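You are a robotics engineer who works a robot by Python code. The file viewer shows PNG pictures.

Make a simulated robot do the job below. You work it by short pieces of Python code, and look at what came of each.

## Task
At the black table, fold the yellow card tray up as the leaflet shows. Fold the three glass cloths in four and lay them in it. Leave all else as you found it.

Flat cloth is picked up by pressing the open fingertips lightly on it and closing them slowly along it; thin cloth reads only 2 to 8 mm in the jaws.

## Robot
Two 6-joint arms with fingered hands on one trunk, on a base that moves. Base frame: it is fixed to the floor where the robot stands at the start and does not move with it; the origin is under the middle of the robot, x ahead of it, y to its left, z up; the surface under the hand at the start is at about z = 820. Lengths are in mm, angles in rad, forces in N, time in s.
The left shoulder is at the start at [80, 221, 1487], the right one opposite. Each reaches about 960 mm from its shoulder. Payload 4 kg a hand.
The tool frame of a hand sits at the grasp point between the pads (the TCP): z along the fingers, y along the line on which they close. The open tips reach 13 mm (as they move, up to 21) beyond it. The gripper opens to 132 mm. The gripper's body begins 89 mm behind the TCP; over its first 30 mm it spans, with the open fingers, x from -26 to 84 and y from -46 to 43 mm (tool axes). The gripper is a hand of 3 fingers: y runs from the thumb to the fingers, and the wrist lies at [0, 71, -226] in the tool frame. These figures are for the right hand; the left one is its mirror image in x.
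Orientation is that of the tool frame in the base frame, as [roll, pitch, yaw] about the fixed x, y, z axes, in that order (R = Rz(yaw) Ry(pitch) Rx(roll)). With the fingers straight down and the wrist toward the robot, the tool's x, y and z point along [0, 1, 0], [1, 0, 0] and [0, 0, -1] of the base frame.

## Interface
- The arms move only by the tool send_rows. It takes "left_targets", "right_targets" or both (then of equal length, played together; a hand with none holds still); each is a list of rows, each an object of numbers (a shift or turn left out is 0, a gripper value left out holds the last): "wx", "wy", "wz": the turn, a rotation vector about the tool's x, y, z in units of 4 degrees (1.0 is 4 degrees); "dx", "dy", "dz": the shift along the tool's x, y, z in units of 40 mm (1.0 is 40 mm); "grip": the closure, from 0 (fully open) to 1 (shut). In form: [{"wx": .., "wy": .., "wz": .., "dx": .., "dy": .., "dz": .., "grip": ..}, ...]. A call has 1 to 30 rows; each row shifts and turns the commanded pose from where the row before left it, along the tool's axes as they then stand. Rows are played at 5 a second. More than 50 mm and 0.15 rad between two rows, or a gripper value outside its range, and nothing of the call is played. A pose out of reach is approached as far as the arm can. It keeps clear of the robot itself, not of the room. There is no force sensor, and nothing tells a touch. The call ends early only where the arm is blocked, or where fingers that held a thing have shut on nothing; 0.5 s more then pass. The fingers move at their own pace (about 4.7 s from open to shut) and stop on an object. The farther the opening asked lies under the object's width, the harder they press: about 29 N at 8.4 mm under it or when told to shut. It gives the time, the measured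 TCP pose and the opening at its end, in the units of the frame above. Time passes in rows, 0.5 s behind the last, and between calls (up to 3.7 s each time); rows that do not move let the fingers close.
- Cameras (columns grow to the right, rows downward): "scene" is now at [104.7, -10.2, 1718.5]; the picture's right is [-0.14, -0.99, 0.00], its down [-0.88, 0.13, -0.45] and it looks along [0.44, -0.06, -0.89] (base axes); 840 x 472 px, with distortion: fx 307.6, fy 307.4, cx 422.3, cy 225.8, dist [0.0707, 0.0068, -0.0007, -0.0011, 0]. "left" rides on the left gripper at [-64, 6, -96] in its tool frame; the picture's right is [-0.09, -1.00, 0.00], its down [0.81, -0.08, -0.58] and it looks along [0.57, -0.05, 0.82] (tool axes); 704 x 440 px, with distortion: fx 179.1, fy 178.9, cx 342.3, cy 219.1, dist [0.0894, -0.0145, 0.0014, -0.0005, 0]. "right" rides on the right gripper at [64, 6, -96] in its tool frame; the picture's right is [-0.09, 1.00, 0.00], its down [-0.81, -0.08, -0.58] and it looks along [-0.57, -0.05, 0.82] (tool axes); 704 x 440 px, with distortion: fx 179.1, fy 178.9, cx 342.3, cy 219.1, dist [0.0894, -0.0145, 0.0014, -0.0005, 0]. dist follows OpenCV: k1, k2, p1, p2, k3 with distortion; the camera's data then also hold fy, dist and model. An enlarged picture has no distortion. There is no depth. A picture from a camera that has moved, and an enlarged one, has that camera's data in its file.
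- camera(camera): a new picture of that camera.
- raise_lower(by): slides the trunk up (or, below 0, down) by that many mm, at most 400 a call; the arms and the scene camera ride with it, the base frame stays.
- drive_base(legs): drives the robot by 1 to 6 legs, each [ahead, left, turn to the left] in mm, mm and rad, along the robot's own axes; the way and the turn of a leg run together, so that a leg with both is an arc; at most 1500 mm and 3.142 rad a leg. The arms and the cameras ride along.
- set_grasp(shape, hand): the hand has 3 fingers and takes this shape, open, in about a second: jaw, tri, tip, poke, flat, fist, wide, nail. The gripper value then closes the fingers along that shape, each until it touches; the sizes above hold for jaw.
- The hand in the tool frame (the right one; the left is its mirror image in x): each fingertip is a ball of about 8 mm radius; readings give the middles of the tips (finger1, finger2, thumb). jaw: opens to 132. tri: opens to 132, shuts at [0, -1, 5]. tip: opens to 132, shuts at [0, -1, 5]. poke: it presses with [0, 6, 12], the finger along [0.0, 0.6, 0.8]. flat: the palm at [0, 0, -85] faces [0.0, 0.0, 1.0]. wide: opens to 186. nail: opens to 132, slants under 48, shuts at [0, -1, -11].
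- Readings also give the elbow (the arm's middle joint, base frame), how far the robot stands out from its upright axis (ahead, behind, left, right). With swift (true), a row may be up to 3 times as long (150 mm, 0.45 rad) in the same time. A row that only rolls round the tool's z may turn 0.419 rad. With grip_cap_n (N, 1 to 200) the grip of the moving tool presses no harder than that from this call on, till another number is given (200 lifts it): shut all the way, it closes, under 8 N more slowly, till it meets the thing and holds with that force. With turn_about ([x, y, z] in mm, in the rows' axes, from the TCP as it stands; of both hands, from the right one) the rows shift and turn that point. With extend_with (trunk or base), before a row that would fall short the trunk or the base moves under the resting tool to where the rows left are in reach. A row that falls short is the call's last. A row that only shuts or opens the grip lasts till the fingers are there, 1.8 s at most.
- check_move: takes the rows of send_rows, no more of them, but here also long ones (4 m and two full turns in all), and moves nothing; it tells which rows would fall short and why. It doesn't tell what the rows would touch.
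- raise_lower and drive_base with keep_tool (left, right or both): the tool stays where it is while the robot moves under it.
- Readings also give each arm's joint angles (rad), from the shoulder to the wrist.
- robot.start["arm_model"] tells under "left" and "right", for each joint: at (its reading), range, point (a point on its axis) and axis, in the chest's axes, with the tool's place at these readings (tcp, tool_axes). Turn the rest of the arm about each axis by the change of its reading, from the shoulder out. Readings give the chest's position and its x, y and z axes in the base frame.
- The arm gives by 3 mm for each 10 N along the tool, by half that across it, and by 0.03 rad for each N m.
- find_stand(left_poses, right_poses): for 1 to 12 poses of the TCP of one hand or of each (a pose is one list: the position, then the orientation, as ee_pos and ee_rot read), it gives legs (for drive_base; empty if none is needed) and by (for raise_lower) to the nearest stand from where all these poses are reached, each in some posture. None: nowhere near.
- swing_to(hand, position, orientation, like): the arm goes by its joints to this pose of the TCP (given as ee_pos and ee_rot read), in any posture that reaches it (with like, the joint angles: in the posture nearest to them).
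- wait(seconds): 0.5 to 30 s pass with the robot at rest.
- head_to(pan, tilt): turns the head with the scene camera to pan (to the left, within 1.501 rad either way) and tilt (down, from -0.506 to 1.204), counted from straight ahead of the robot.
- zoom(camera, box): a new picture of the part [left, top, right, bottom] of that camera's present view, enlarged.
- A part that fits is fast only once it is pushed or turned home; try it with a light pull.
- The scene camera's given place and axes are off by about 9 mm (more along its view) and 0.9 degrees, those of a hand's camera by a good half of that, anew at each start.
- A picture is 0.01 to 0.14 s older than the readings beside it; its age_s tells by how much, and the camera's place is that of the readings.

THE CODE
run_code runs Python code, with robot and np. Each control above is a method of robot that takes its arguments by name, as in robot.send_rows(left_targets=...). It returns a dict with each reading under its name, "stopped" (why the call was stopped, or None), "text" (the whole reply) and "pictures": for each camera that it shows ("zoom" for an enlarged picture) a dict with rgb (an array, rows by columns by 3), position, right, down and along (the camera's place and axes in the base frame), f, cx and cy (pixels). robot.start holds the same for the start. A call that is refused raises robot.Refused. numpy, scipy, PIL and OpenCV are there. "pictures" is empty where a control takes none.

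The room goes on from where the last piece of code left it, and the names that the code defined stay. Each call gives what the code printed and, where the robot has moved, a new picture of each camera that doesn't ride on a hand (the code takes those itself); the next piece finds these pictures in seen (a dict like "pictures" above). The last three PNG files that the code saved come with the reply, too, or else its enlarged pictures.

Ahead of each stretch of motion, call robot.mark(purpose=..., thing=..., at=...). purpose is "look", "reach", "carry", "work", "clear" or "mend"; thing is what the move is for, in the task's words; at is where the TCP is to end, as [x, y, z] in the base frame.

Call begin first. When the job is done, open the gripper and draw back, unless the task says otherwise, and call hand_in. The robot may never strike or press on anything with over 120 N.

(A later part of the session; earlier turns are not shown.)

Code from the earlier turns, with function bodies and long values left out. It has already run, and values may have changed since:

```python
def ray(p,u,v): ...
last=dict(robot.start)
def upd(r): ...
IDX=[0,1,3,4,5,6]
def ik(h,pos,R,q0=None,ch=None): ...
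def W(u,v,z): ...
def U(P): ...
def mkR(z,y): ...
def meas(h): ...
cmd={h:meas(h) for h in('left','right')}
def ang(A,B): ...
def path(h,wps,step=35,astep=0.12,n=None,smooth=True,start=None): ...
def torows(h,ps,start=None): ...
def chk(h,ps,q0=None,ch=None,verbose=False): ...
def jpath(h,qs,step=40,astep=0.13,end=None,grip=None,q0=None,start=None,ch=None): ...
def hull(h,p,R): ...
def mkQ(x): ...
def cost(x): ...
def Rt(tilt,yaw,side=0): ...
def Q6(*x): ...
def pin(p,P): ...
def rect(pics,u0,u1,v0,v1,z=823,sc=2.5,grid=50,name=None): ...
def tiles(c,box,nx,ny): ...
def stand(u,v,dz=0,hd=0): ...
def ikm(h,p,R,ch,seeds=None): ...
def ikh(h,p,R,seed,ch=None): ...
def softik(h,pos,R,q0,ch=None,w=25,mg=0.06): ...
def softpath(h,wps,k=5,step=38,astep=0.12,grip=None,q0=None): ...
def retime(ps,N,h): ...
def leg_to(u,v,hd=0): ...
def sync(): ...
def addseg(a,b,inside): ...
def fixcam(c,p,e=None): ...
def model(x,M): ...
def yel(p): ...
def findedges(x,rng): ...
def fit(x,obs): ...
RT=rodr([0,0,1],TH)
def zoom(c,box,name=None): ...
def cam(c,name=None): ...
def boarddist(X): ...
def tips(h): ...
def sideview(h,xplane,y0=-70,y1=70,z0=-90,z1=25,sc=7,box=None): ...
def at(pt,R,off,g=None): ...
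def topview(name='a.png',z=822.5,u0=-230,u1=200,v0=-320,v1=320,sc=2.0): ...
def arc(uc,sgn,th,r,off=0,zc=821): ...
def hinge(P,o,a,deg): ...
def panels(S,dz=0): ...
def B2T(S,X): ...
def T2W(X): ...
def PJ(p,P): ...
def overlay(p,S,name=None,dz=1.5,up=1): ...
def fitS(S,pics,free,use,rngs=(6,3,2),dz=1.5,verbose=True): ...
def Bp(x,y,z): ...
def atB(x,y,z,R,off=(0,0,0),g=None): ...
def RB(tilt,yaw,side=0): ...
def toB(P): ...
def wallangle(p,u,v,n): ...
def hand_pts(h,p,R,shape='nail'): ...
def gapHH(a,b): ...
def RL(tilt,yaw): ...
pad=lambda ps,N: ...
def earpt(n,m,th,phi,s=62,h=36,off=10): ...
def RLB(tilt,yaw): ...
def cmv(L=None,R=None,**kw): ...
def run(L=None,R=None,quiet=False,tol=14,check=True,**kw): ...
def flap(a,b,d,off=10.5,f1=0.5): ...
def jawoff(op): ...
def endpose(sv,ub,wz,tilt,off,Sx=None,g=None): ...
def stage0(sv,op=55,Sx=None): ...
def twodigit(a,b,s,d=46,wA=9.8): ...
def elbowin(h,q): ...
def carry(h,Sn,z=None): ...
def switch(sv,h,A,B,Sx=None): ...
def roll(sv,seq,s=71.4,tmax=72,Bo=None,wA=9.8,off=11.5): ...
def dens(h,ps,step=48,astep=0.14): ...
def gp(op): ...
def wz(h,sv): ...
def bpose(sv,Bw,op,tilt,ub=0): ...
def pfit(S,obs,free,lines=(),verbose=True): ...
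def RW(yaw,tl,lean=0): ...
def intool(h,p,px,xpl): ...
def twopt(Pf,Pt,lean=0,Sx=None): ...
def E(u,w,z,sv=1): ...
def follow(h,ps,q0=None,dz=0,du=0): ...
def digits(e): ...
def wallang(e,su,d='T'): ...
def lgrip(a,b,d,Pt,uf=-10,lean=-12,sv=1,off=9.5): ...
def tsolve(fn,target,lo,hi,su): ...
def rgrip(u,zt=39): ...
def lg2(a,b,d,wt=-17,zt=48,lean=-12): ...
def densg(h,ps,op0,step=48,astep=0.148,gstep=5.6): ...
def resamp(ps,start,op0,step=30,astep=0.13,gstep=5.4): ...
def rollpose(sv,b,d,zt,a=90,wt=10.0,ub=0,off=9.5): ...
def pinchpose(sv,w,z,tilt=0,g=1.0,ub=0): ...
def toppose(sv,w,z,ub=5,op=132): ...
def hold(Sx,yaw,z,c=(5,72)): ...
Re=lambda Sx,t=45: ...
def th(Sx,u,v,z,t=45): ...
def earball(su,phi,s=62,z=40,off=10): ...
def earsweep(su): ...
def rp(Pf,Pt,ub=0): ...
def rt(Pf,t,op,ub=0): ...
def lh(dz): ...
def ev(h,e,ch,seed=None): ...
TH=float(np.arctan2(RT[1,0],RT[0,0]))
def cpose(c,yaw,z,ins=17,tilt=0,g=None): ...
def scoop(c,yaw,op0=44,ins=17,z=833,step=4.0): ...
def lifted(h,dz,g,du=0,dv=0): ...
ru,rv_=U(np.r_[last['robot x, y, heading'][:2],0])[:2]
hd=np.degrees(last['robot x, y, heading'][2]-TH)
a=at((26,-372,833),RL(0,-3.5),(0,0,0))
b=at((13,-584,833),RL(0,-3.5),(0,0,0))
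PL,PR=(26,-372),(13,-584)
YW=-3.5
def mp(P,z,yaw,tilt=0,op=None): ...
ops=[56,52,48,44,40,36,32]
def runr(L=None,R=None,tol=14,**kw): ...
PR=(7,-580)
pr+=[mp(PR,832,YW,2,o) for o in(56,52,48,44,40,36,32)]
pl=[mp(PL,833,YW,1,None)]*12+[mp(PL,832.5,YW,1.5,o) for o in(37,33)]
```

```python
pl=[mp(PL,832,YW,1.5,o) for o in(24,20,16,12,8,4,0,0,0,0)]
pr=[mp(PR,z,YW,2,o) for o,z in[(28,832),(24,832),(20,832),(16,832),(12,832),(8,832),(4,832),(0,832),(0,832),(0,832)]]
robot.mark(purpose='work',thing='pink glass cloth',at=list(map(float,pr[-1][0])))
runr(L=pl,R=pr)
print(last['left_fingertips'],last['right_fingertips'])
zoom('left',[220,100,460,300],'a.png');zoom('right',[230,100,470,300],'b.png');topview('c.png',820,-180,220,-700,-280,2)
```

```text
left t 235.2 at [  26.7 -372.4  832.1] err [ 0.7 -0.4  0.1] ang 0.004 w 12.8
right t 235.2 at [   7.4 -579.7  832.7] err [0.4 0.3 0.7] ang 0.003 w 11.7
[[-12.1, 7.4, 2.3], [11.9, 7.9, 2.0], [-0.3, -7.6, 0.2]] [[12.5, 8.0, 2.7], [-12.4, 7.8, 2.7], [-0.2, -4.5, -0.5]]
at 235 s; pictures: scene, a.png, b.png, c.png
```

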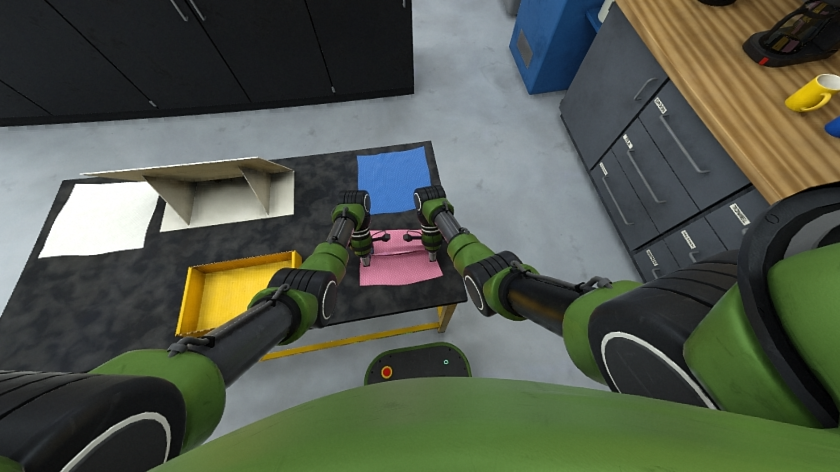

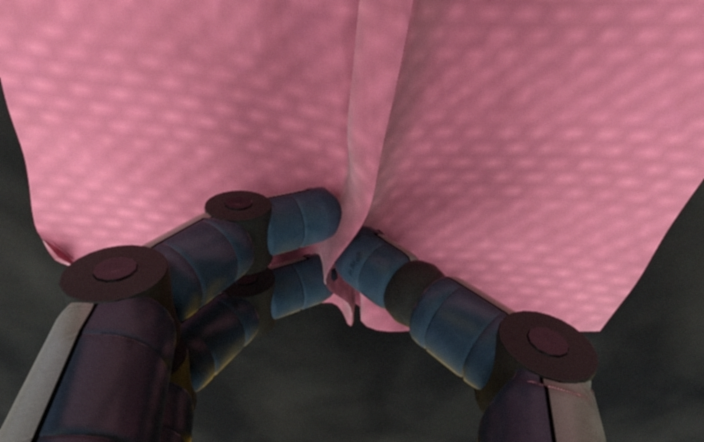

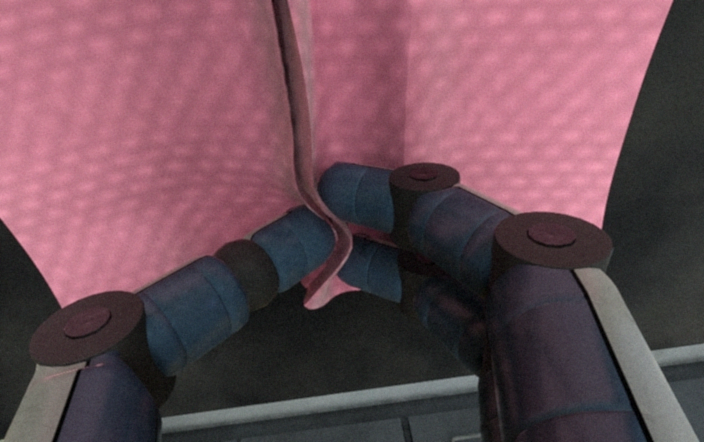

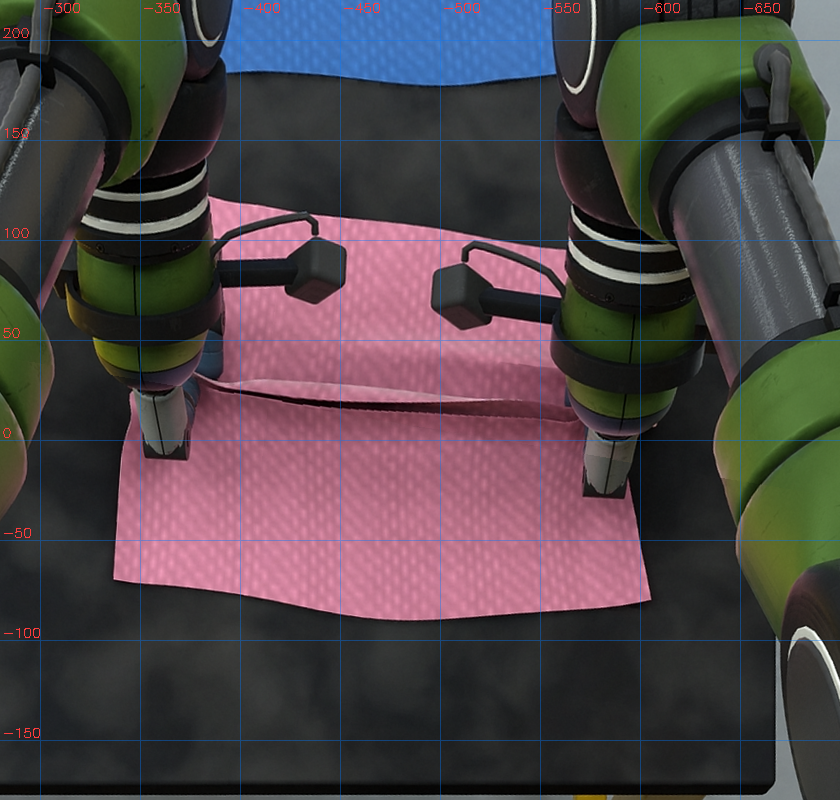

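```python
def two(du,z,tilt,op=None,inw=1): return mp((PL[0]+du,PL[1]-inw),z,YW,tilt,op),mp((PR[0]+du,PR[1]+inw),z,YW,tilt,op)
wp=[two(0,850,5),two(5,900,17),two(18,945,26),two(28,968,30)]
pl=path('left',[w[0] for w in wp],step=17,astep=0.08);pr=path('right',[w[1] for w in wp],n=len(pl))
robot.mark(purpose='work',thing='pink glass cloth',at=list(map(float,pr[-1][0])))
runr(L=pl,R=pr)
cam('left','a.png');cam('right','b.png');zoom('scene',[335,190,475,310],'c.png')
```

```text
left t 237.6 at [  54.1 -373.1  967.9] err [ 0.1 -0.1 -0.1] ang 0.005 w 10.8
right t 237.6 at [  35.2 -579.6  967.2] err [ 0.2 -0.6 -0.8] ang 0.006 w 10.6
at 238 s; pictures: scene, a.png, b.png, c.png
```

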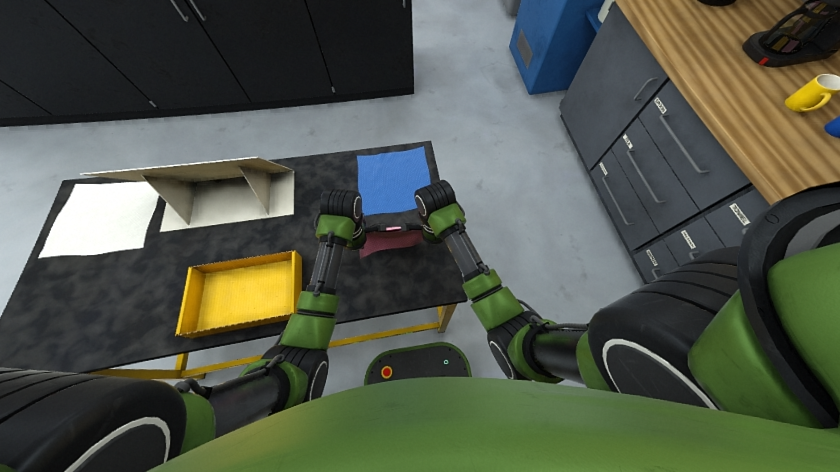

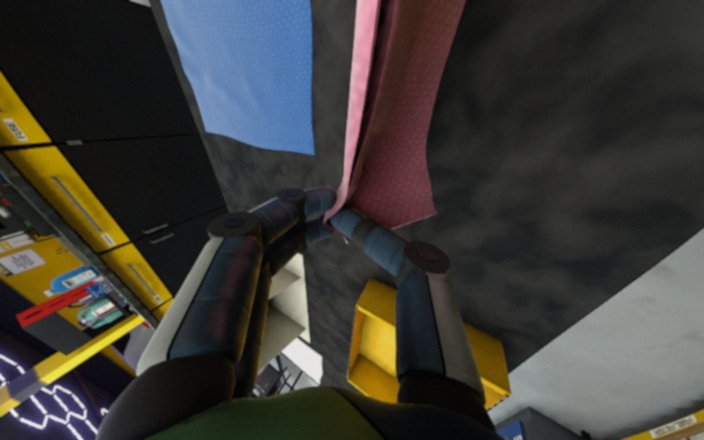

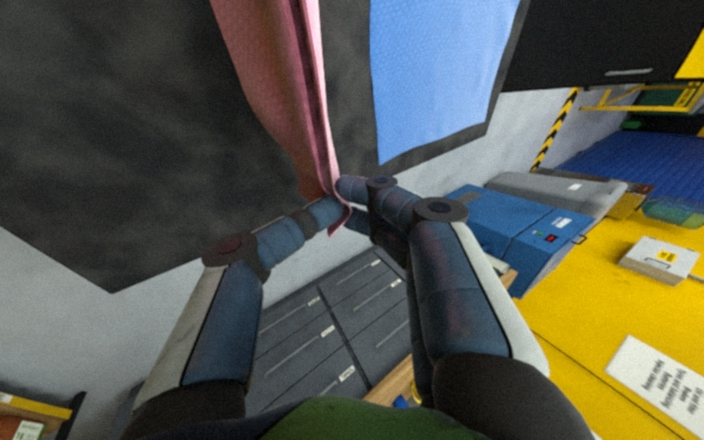

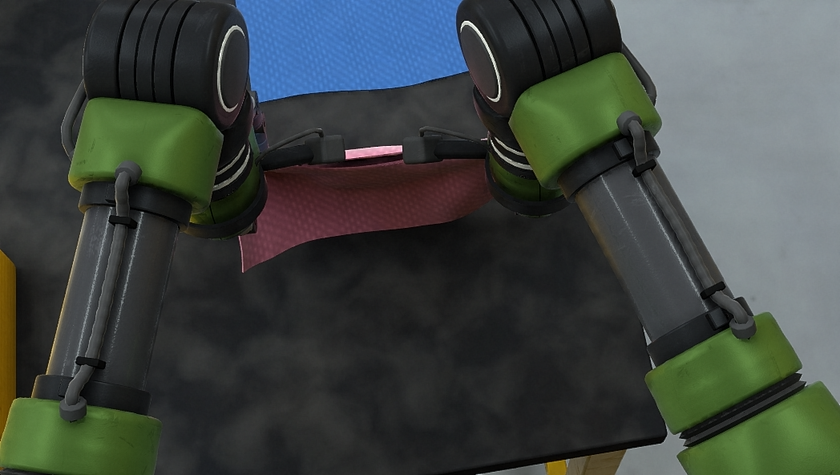

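```python
pL=zoom('left',[280,0,500,260],'a.png');pR=zoom('right',[190,0,410,260],'b.png');z1=zoom('scene',[350,215,440,265],'c.png')
def tri(obs):
    Aa=np.zeros((3,3));b=np.zeros(3)
    for p,px in obs:
        o,d=ray(p,*px);M=np.eye(3)-np.outer(d,d);Aa+=M;b+=M@o
    return U(np.linalg.solve(Aa,b))
c1=cam('left');c2=zoom('scene',[335,190,475,310]);print(tri([(c1,(436,214)),(c2,(243,272))]))
```

```text
[  -6.  -354.6  887.9]
at 239 s; pictures: a.png, b.png, c.png
```

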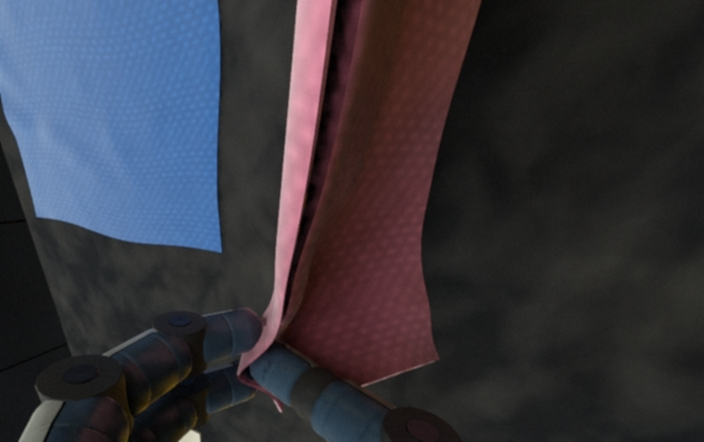

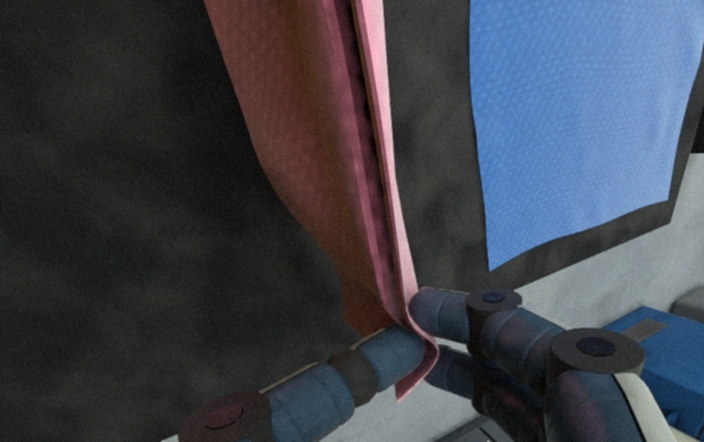

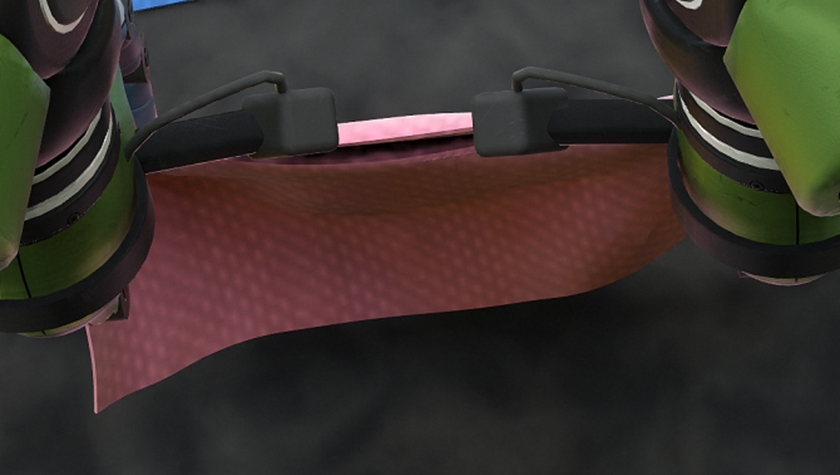

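```python
wp=[two(34,938,28),two(12,915,28),two(-28,893,31),two(-64,870,35),two(-94,850,39),two(-112,840,40)]
pl=path('left',[w[0] for w in wp],step=16,astep=0.08);pr=path('right',[w[1] for w in wp],n=len(pl))
robot.mark(purpose='carry',thing='pink glass cloth',at=list(map(float,pr[-1][0])))
runr(L=pl,R=pr)
cam('left','a.png');cam('right','b.png');topview('c.png',822,-180,220,-700,-280,2)
```

```text
left t 242.5 at [ -86.5 -373.4  839.8] err [-0.5 -0.4 -0.2] ang 0.003 w 10.8
right t 242.5 at [-105.9 -579.4  840.2] err [-0.9 -0.4  0.2] ang 0.003 w 10.3
at 243 s; pictures: scene, a.png, b.png, c.png
```

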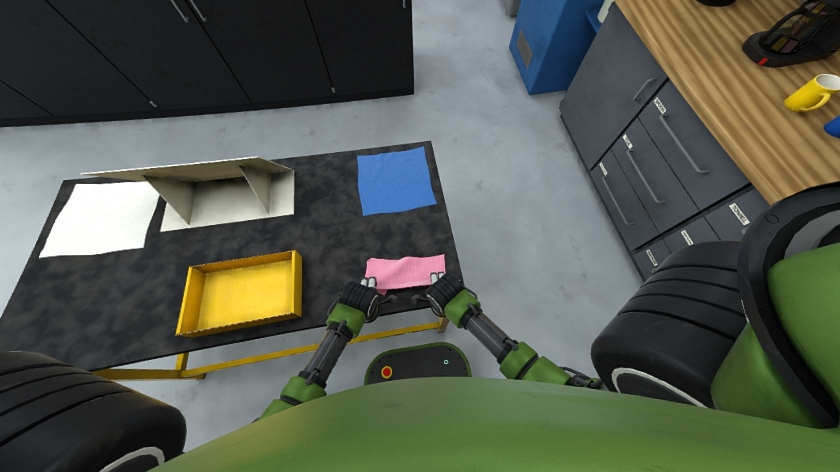

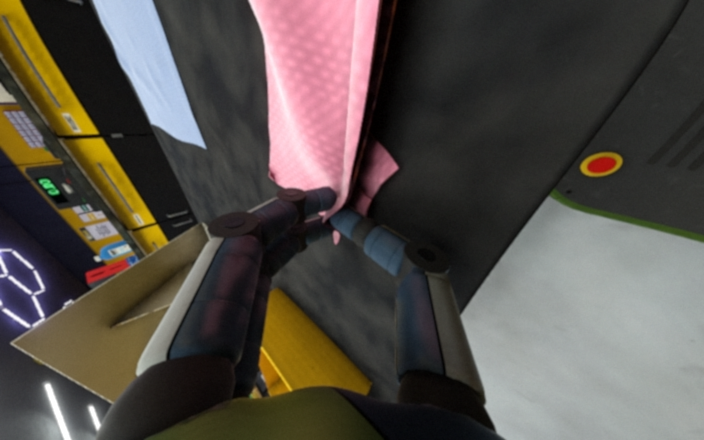

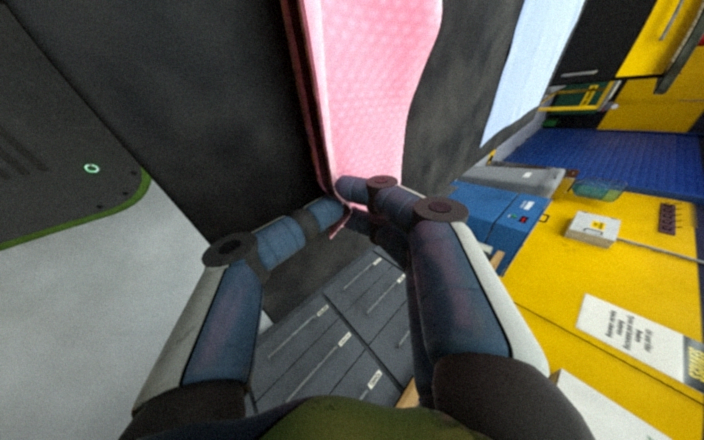

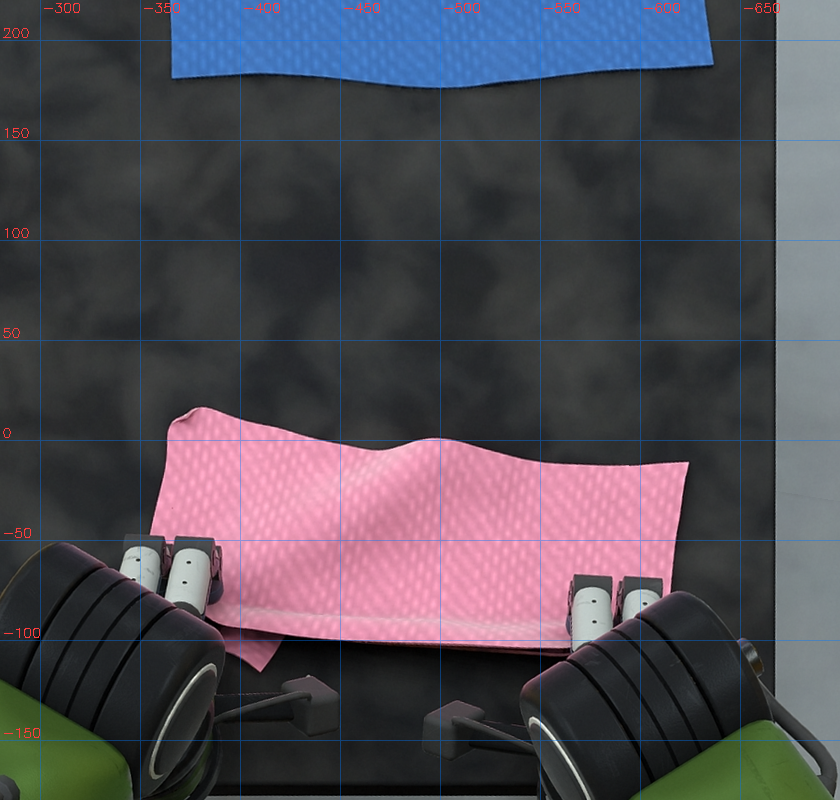

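```python
wp=[two(-116,870,38),two(-135,930,36),two(-175,952,38),two(-222,940,42),two(-232,900,44)]
pl=path('left',[w[0] for w in wp],step=24,astep=0.08);pr=path('right',[w[1] for w in wp],n=len(pl))
wp=[two(-205,872,40),two(-150,862,30),two(-90,858,20),two(-30,852,9),two(20,845,2),two(45,838,0)]
pl2=path('left',[w[0] for w in wp],step=20,astep=0.08,start=pl[-1][:2]);pr2=path('right',[w[1] for w in wp],n=len(pl2),start=pr[-1][:2])
print(len(pl),len(pl2),cmv(pl+pl2,pr+pr2))
for h,ps in(('left',pl+pl2),('right',pr+pr2)):
    q=np.array(last[h+'_joint angles']);o=[]
    for e in ps:
        q,er=ik(h,e[0],e[1],q);o.append((round(q[3],2),round(q[5],2)))
    print(h,[(float(a),float(b)) for a,b in o[::2]+o[-1:]])
```

```text
10 15 (False, 'left hand would fall short: row 25 (row 25: the arm is stretched; short by 7.0 mm and 0.017 rad; the last pose is in reach with the trunk moved by -50.0 mm; with extend_with the robot looks for a place from which the rows are in reach)')
left [(1.69, -1.38), (1.87, -1.55), (2.02, -1.62), (2.09, -1.52), (2.04, -1.37), (1.88, -1.28), (1.81, -1.38), (1.72, -1.55), (1.6, -1.7), (1.43, -1.81), (1.18, -1.88), (0.83, -1.85), (0.21, -1.59), (0.21, -1.59)]
right [(1.71, -1.37), (1.89, -1.53), (2.03, -1.6), (2.1, -1.51), (2.04, -1.38), (1.89, -1.28), (1.82, -1.37), (1.74, -1.53), (1.63, -1.68), (1.47, -1.8), (1.23, -1.87), (0.92, -1.87), (0.21, -1.6), (0.21, -1.6)]
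at 243 s; pictures: scene
```

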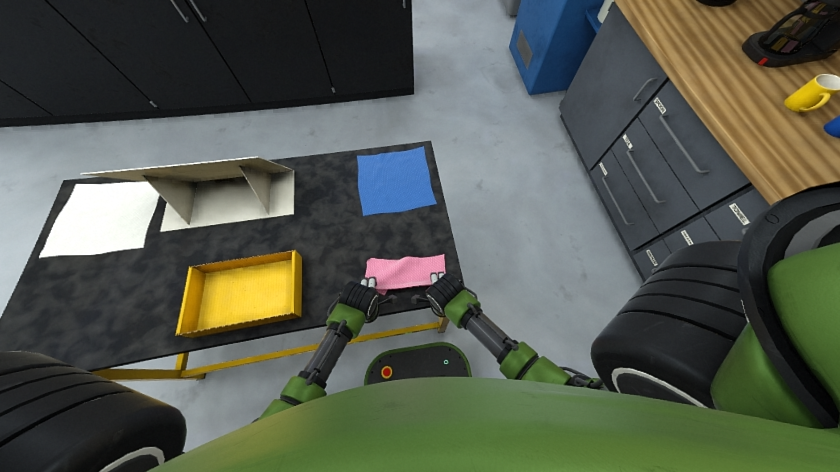

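```python
wp=[two(-205,872,40),two(-160,862,31),two(-110,856,21),two(-62,849,13),two(-28,839,7)]
pl2=path('left',[w[0] for w in wp],step=19,astep=0.08,start=pl[-1][:2]);pr2=path('right',[w[1] for w in wp],n=len(pl2),start=pr[-1][:2])
robot.mark(purpose='mend',thing='pink glass cloth',at=list(map(float,pr2[-1][0])))
runr(L=pl+pl2,R=pr+pr2)
zoom('left',[250,0,500,280],'a.png');zoom('right',[190,0,440,280],'b.png');topview('c.png',822,-180,220,-700,-280,2)
```

```text
left t 247.5 at [  -1.1 -373.3  838.3] err [ 0.9 -0.3 -0.7] ang 0.003 w 10.8
right t 247.5 at [ -21.3 -579.6  838.5] err [-0.3 -0.6 -0.5] ang 0.003 w 10.1
at 248 s; pictures: scene, a.png, b.png, c.png
```

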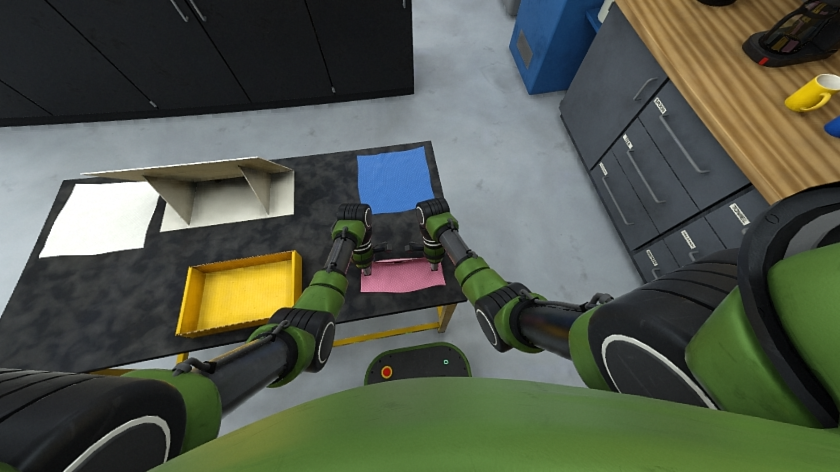

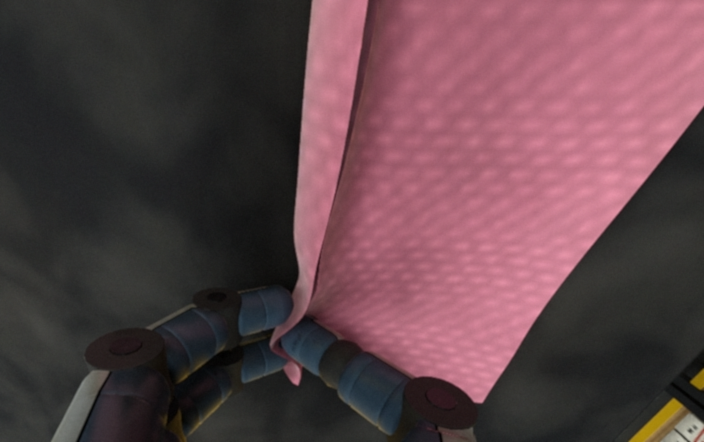

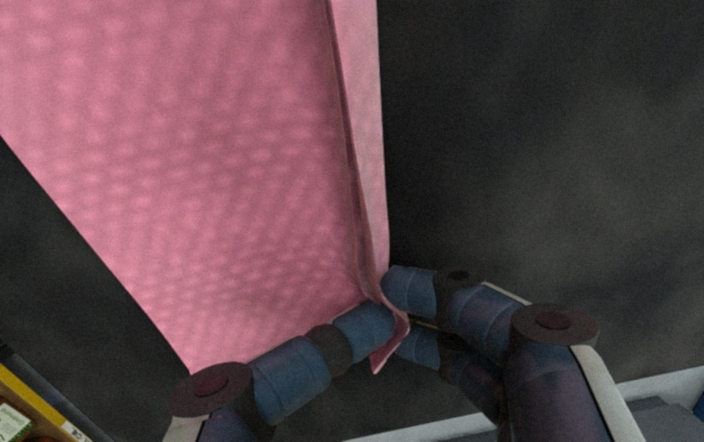

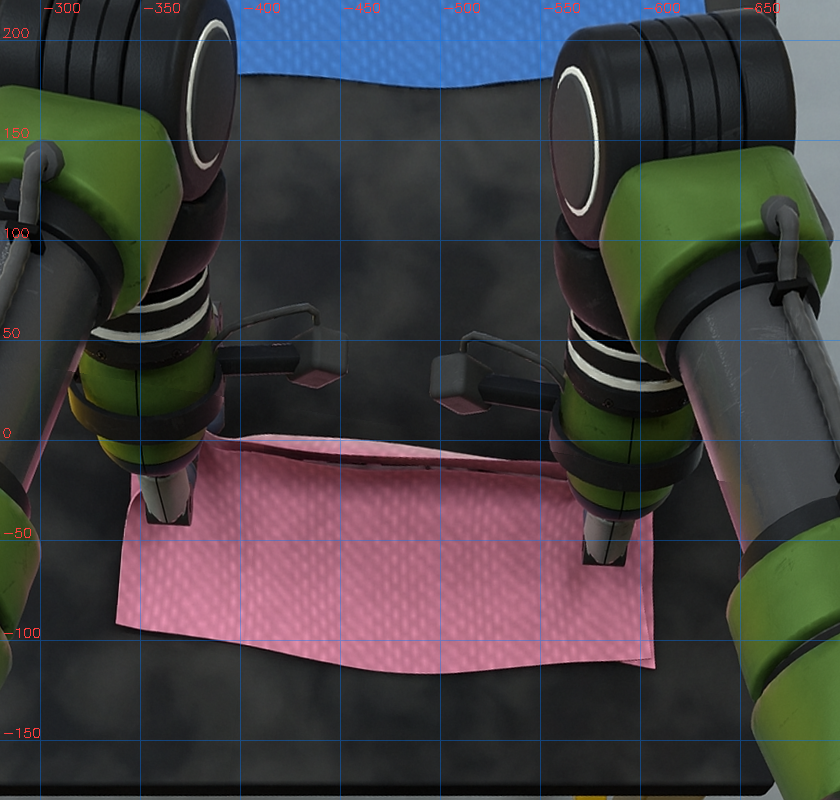

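```python
wp=[two(-28+(o-10)/2,839.5,7-(o-10)*0.1,o) for o in(15,20,26,31,37,42,48,48)]
robot.mark(purpose='clear',thing='pink glass cloth',at=list(map(float,wp[-1][1][0])))
runr(L=[w[0] for w in wp],R=[w[1] for w in wp])
zoom('left',[250,100,460,280],'a.png');zoom('right',[230,100,440,280],'b.png');topview('c.png',822,-180,120,-680,-280,2.4)
```

```text
left t 249.8 at [  17.4 -372.8  838.8] err [ 0.4  0.2 -0.7] ang 0.004 w 47.5
right t 249.8 at [  -2.1 -579.3  839. ] err [-0.1 -0.3 -0.5] ang 0.006 w 48.0
at 250 s; pictures: scene, a.png, b.png, c.png
```

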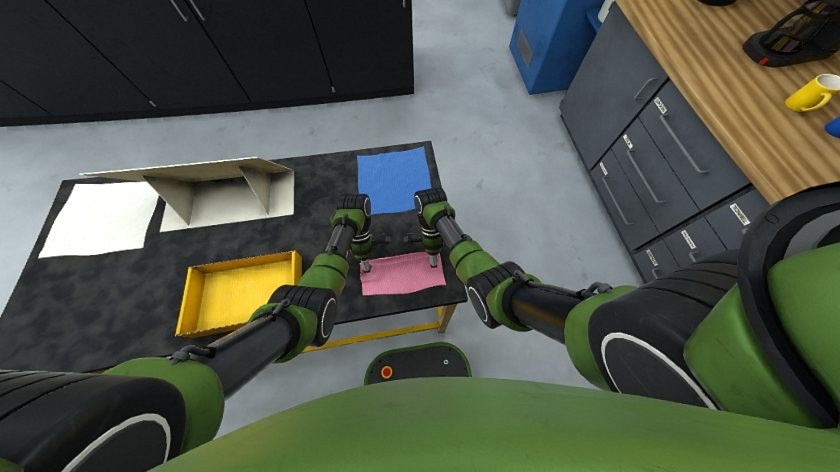

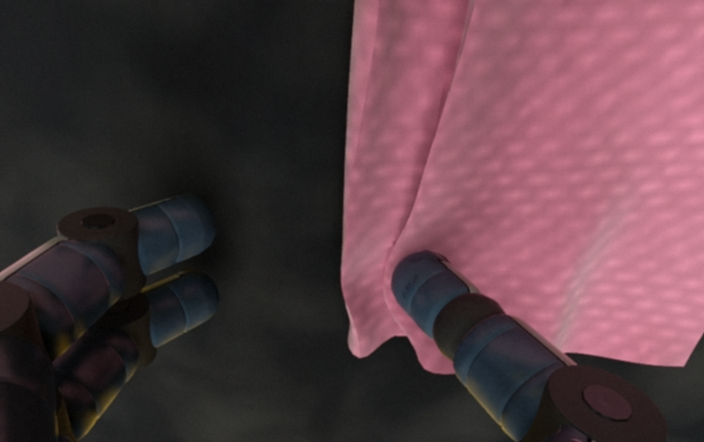

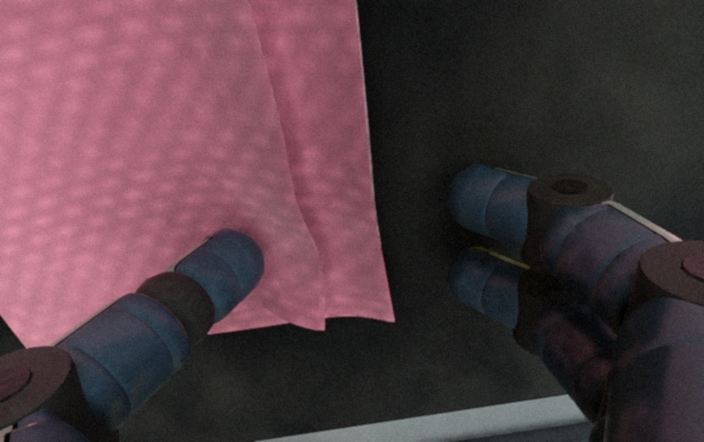

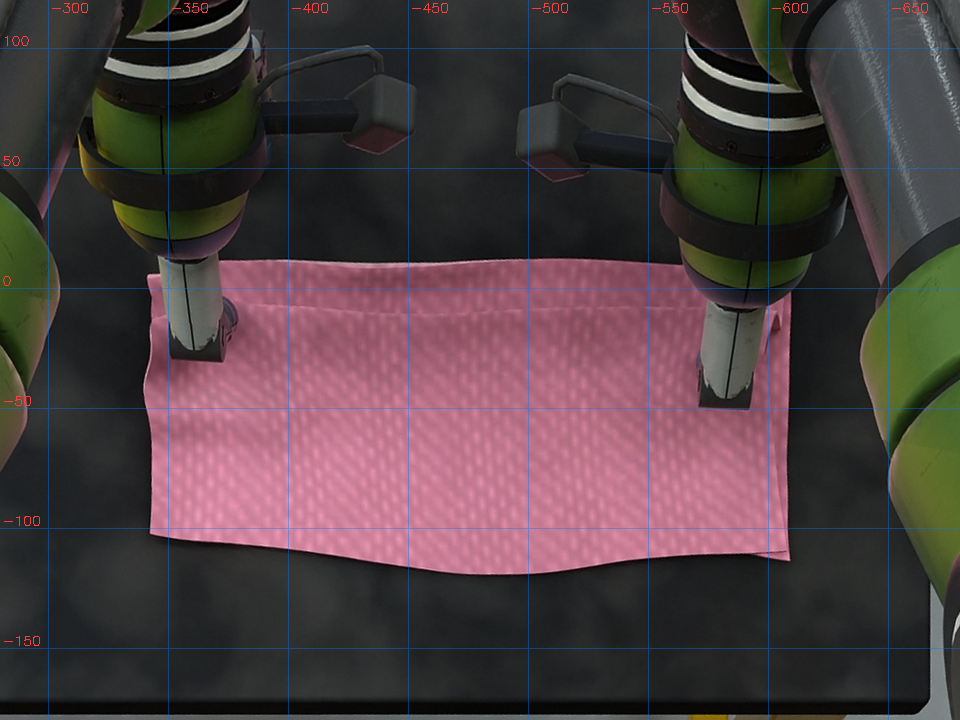

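```python
PM=(-56,-475);Y2=89
pl=path('left',[mp((15,-378),868,2,8,56),mp((-25,-430),880,45,6,56),mp(PM,862,Y2-6,2,56),mp(PM,846,Y2,2,56)],step=25,astep=0.147)
pl+=[mp(PM,z,Y2,2,56) for z in(839,834.5,833.5)]
pr=path('right',[mp((-4,-582),868,YW,12,48),mp((50,-610),930,YW,35,48)],step=25,astep=0.1)
ops=[52,48,44,40,36,32,28]
pl+=[mp(PM,833.3,Y2,2,o) for o in ops]
print(min(gapHH(hand_pts('left',a[0],a[1],'jaw'),hand_pts('right',b[0],b[1],'jaw')) for a,b in zip(pl,pad(pr,len(pl)))))
robot.mark(purpose='reach',thing='middle of the folded pink glass cloth',at=list(map(float,pl[-1][0])))
runr(L=pl,R=pr)
zoom('left',[220,60,480,320],'a.png');cam('right','b.png');topview('c.png',822,-180,120,-680,-280,2.4)
```

```text
27.13189158837244
left t 257.3 at [ -55.  -475.4  833.9] err [ 1.  -0.4  0.6] ang 0.003 w 18.0
right t 257.3 at [  49.5 -610.7  929.7] err [-0.5 -0.7 -0.3] ang 0.005 w 48.0
at 257 s; pictures: scene, a.png, b.png, c.png
```

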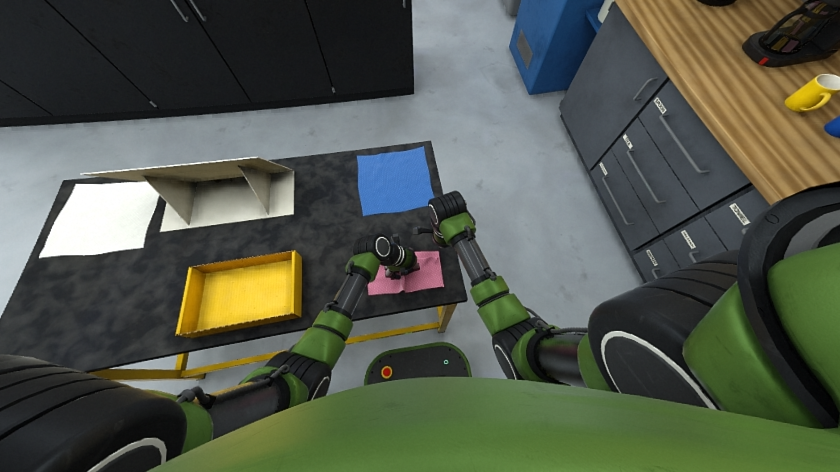

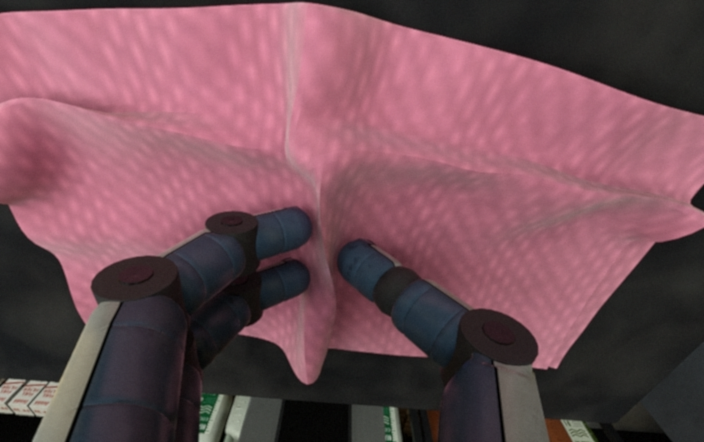

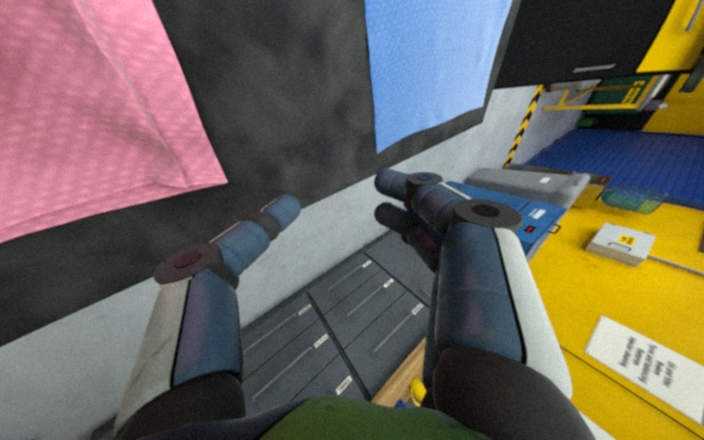

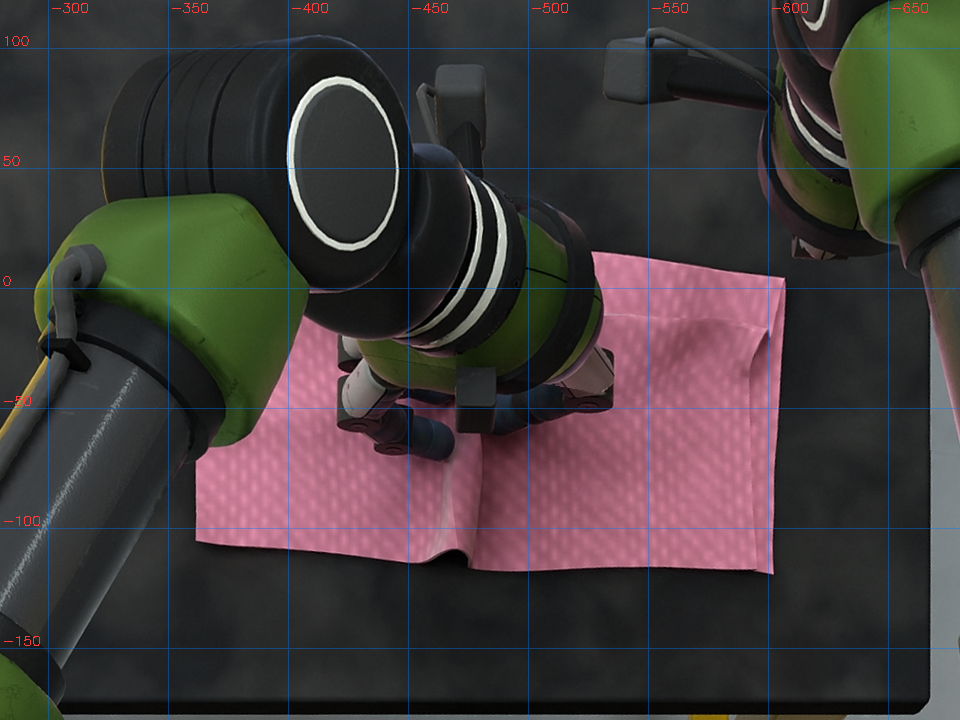

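```python
pl=[mp((PM[0],PM[1]+dv),z,Y2,t,o) for dv,z,t,o in[(0,832,3,None),(0.5,831,4,None),(2.5,830.5,5,20),(4.5,830.5,5,14),(6,830.5,5,8),(7,830.5,5,0),(7,830.5,5,0),(7,830.5,5,0),(7,831,5,0)]]
robot.mark(purpose='work',thing='pink glass cloth',at=list(map(float,pl[-1][0])))
runr(L=pl);print(last['left_fingertips'])
zoom('left',[220,60,480,320],'a.png');topview('c.png',822,-180,120,-680,-280,2.4)
```

```text
left t 259.2 at [ -54.1 -469.2  832.7] err [ 1.9 -1.2  1.7] ang 0.004 w 11.2
[[-12.2, 10.5, 2.4], [12.5, 7.6, 3.2], [-0.4, -6.7, 0.3]]
at 259 s; pictures: scene, a.png, c.png
```

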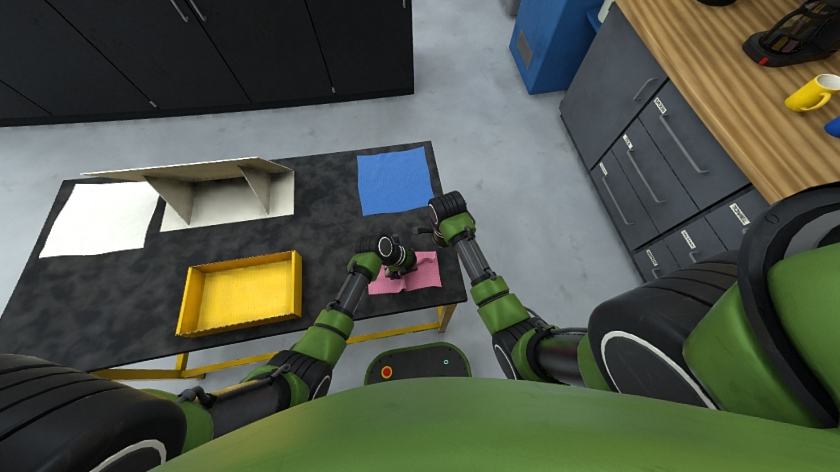

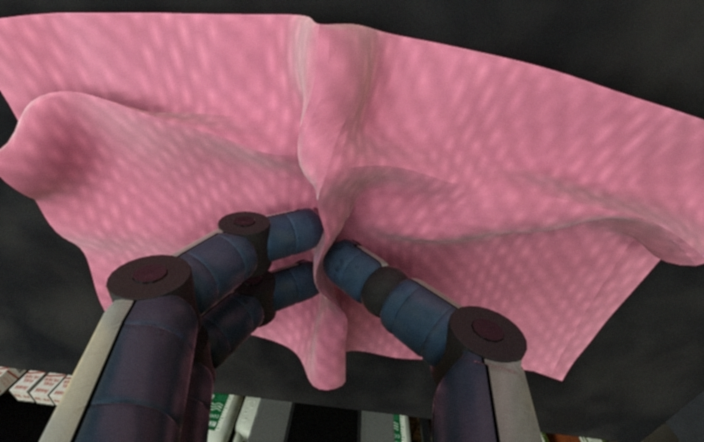

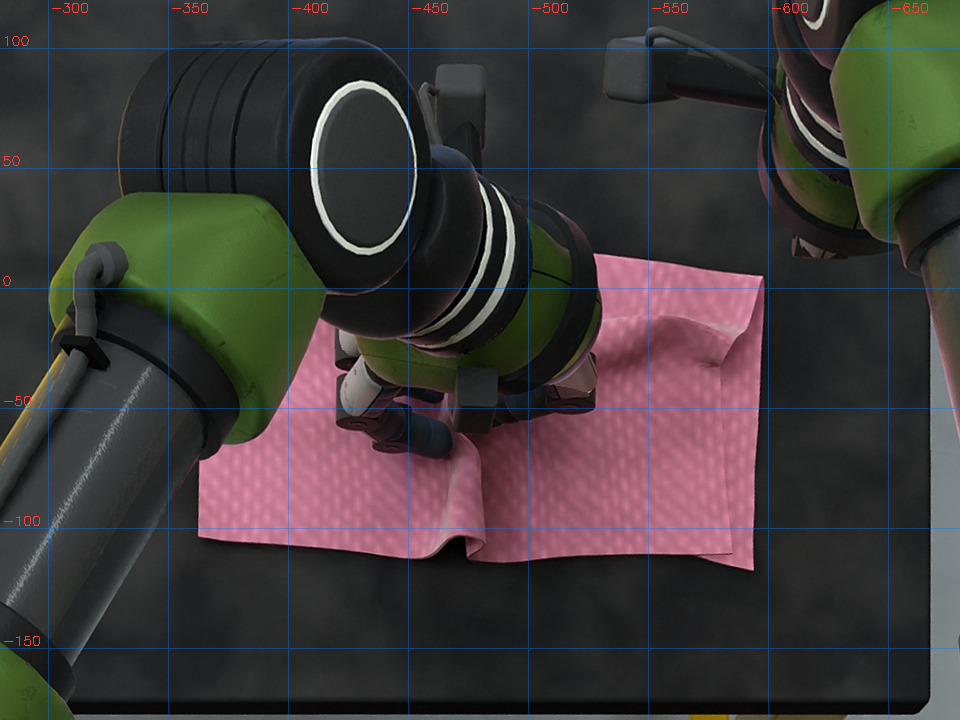

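```python
pl=path('left',[mp((-55,-468),860,Y2,3),mp((-53,-460),930,Y2,2),mp((-48,-400),985,Y2,0),mp((-44,-300),990,Y2,0)],step=24)
robot.mark(purpose='carry',thing='pink glass cloth',at=list(map(float,W(-40,42,842))))
runr(L=pl)
cam('left','a.png');zoom('right',[0,0,300,260],'b.png');zoom('scene',[270,200,420,320],'c.png')
```

```text
left t 262.2 at [ -42.9 -300.   989.1] err [ 1.1 -0.  -0.9] ang 0.006 w 10.6
at 263 s; pictures: scene, a.png, b.png, c.png
```

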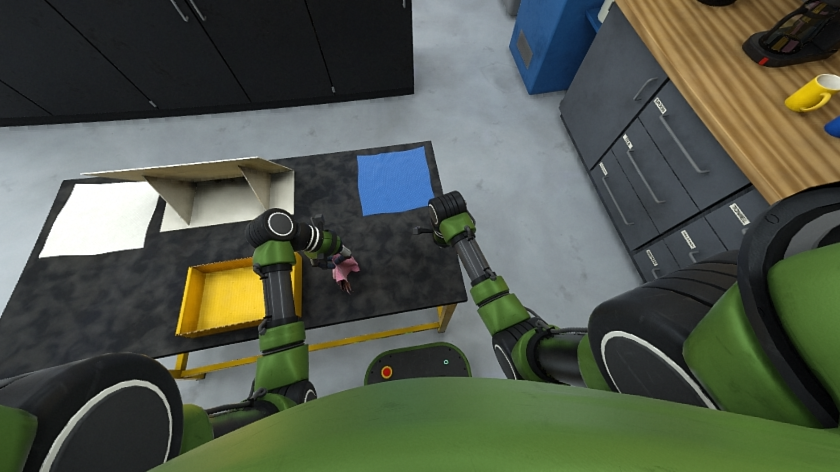

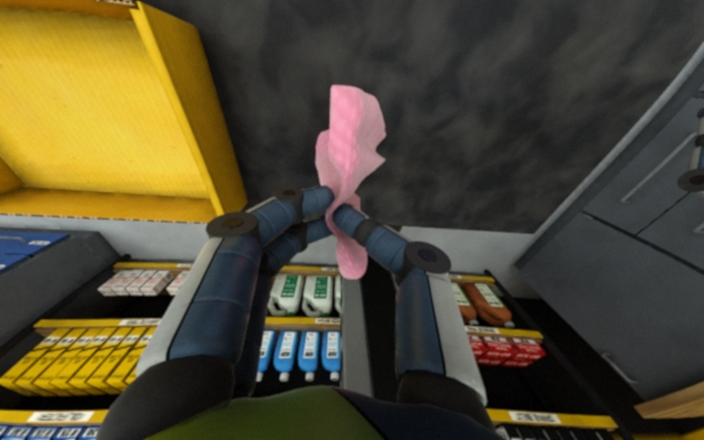

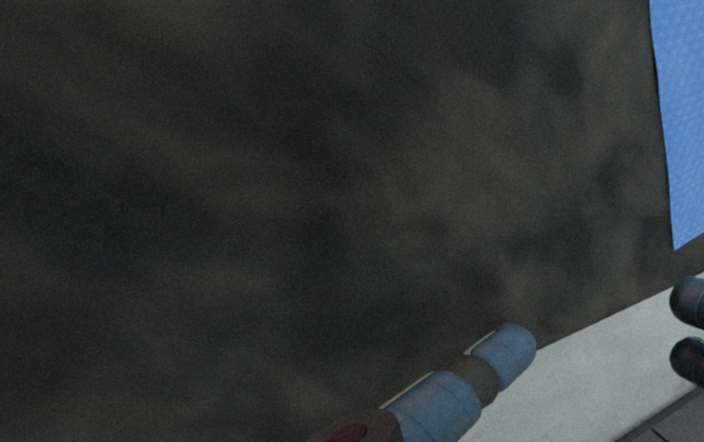

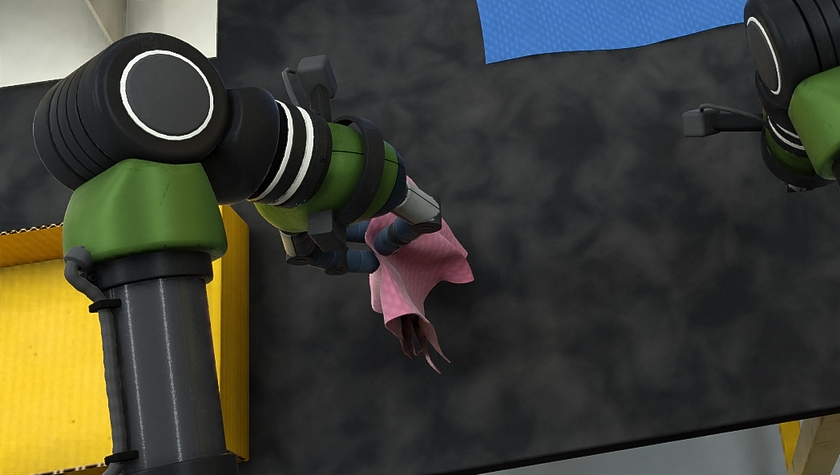

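```python
zoom('scene',[315,240,385,305],'c.png')
wp=[mp((-42,-200),962,90,2),mp((-40,-125),927,90,6),mp((-40,-70),904,90,9),mp((-40,-20),880,90,11),mp((-40,22),856,90,12),mp((-40,46),843,90,12)]
pl=path('left',wp,step=20)
q,w,mm=follow('left',pl+[mp((-40,62),843,90,10)]);print(w,q[IDX].round(2))
runr(L=pl)
cam('left','a.png');zoom('scene',[170,235,320,345],'b.png')
```

```text
2.2975474714386383e-12 [ 0.8  0.4  0.9  0.4 -1.6  0.7]
left t 268.2 at [-39.4  46.1 841.1] err [ 0.6  0.1 -1.9] ang 0.005 w 10.6
at 268 s; pictures: scene, c.png, a.png, b.png
```

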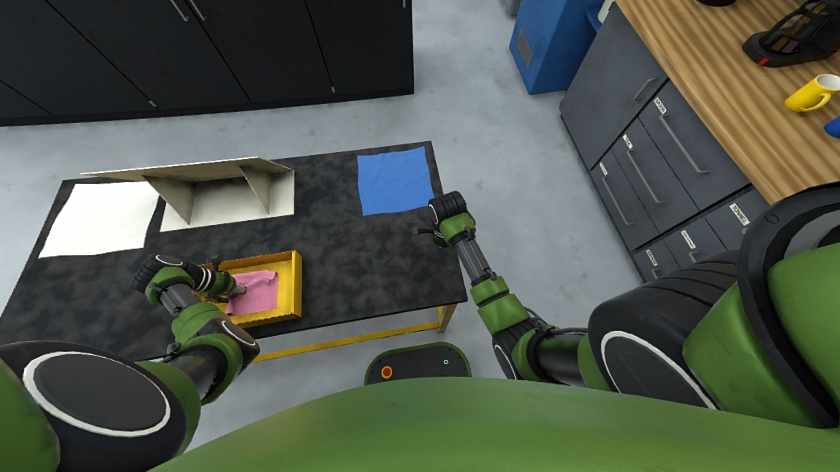

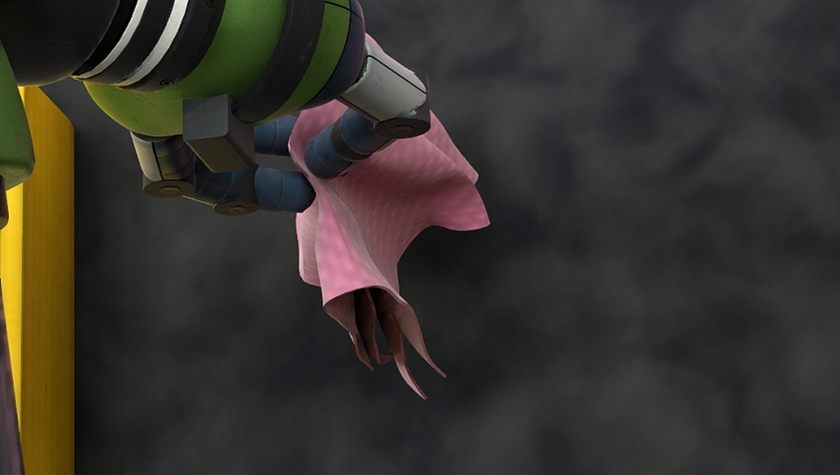

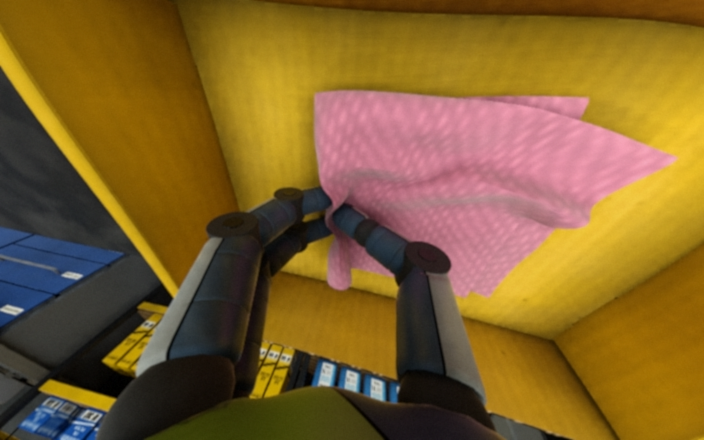

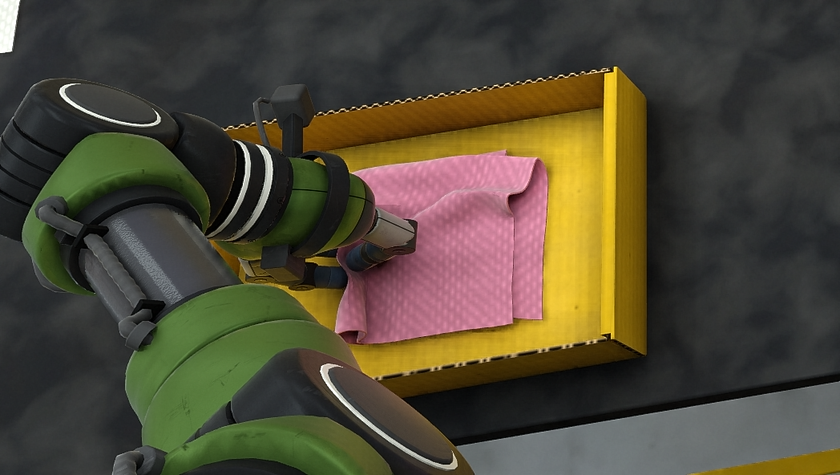

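```python
pl=[mp((-40,46+(o-10)/2),844,90,12,o) for o in(15,20,26,31,37,42)]+[mp((-40,65),845,90,12,42),mp((-40,70),852,90,12,42),mp((-40,70),875,90,12,42),mp((-42,62),910,90,12,42),mp((-42,40),935,88,12,42)]
robot.mark(purpose='clear',thing='pink glass cloth',at=list(map(float,pl[-1][0])))
runr(L=pl)
pL=cam('left','a.png');zoom('scene',[170,235,320,345],'b.png');rect([pL],-150,70,-170,160,z=826,sc=2.6,name='c.png');topview(None,820,100,500,-700,-280,2)
```

```text
left t 271.0 at [-41.7  39.3 933.9] err [ 0.3 -0.7 -1.1] ang 0.004 w 41.1
at 271 s; pictures: scene, a.png, b.png, c.png
```

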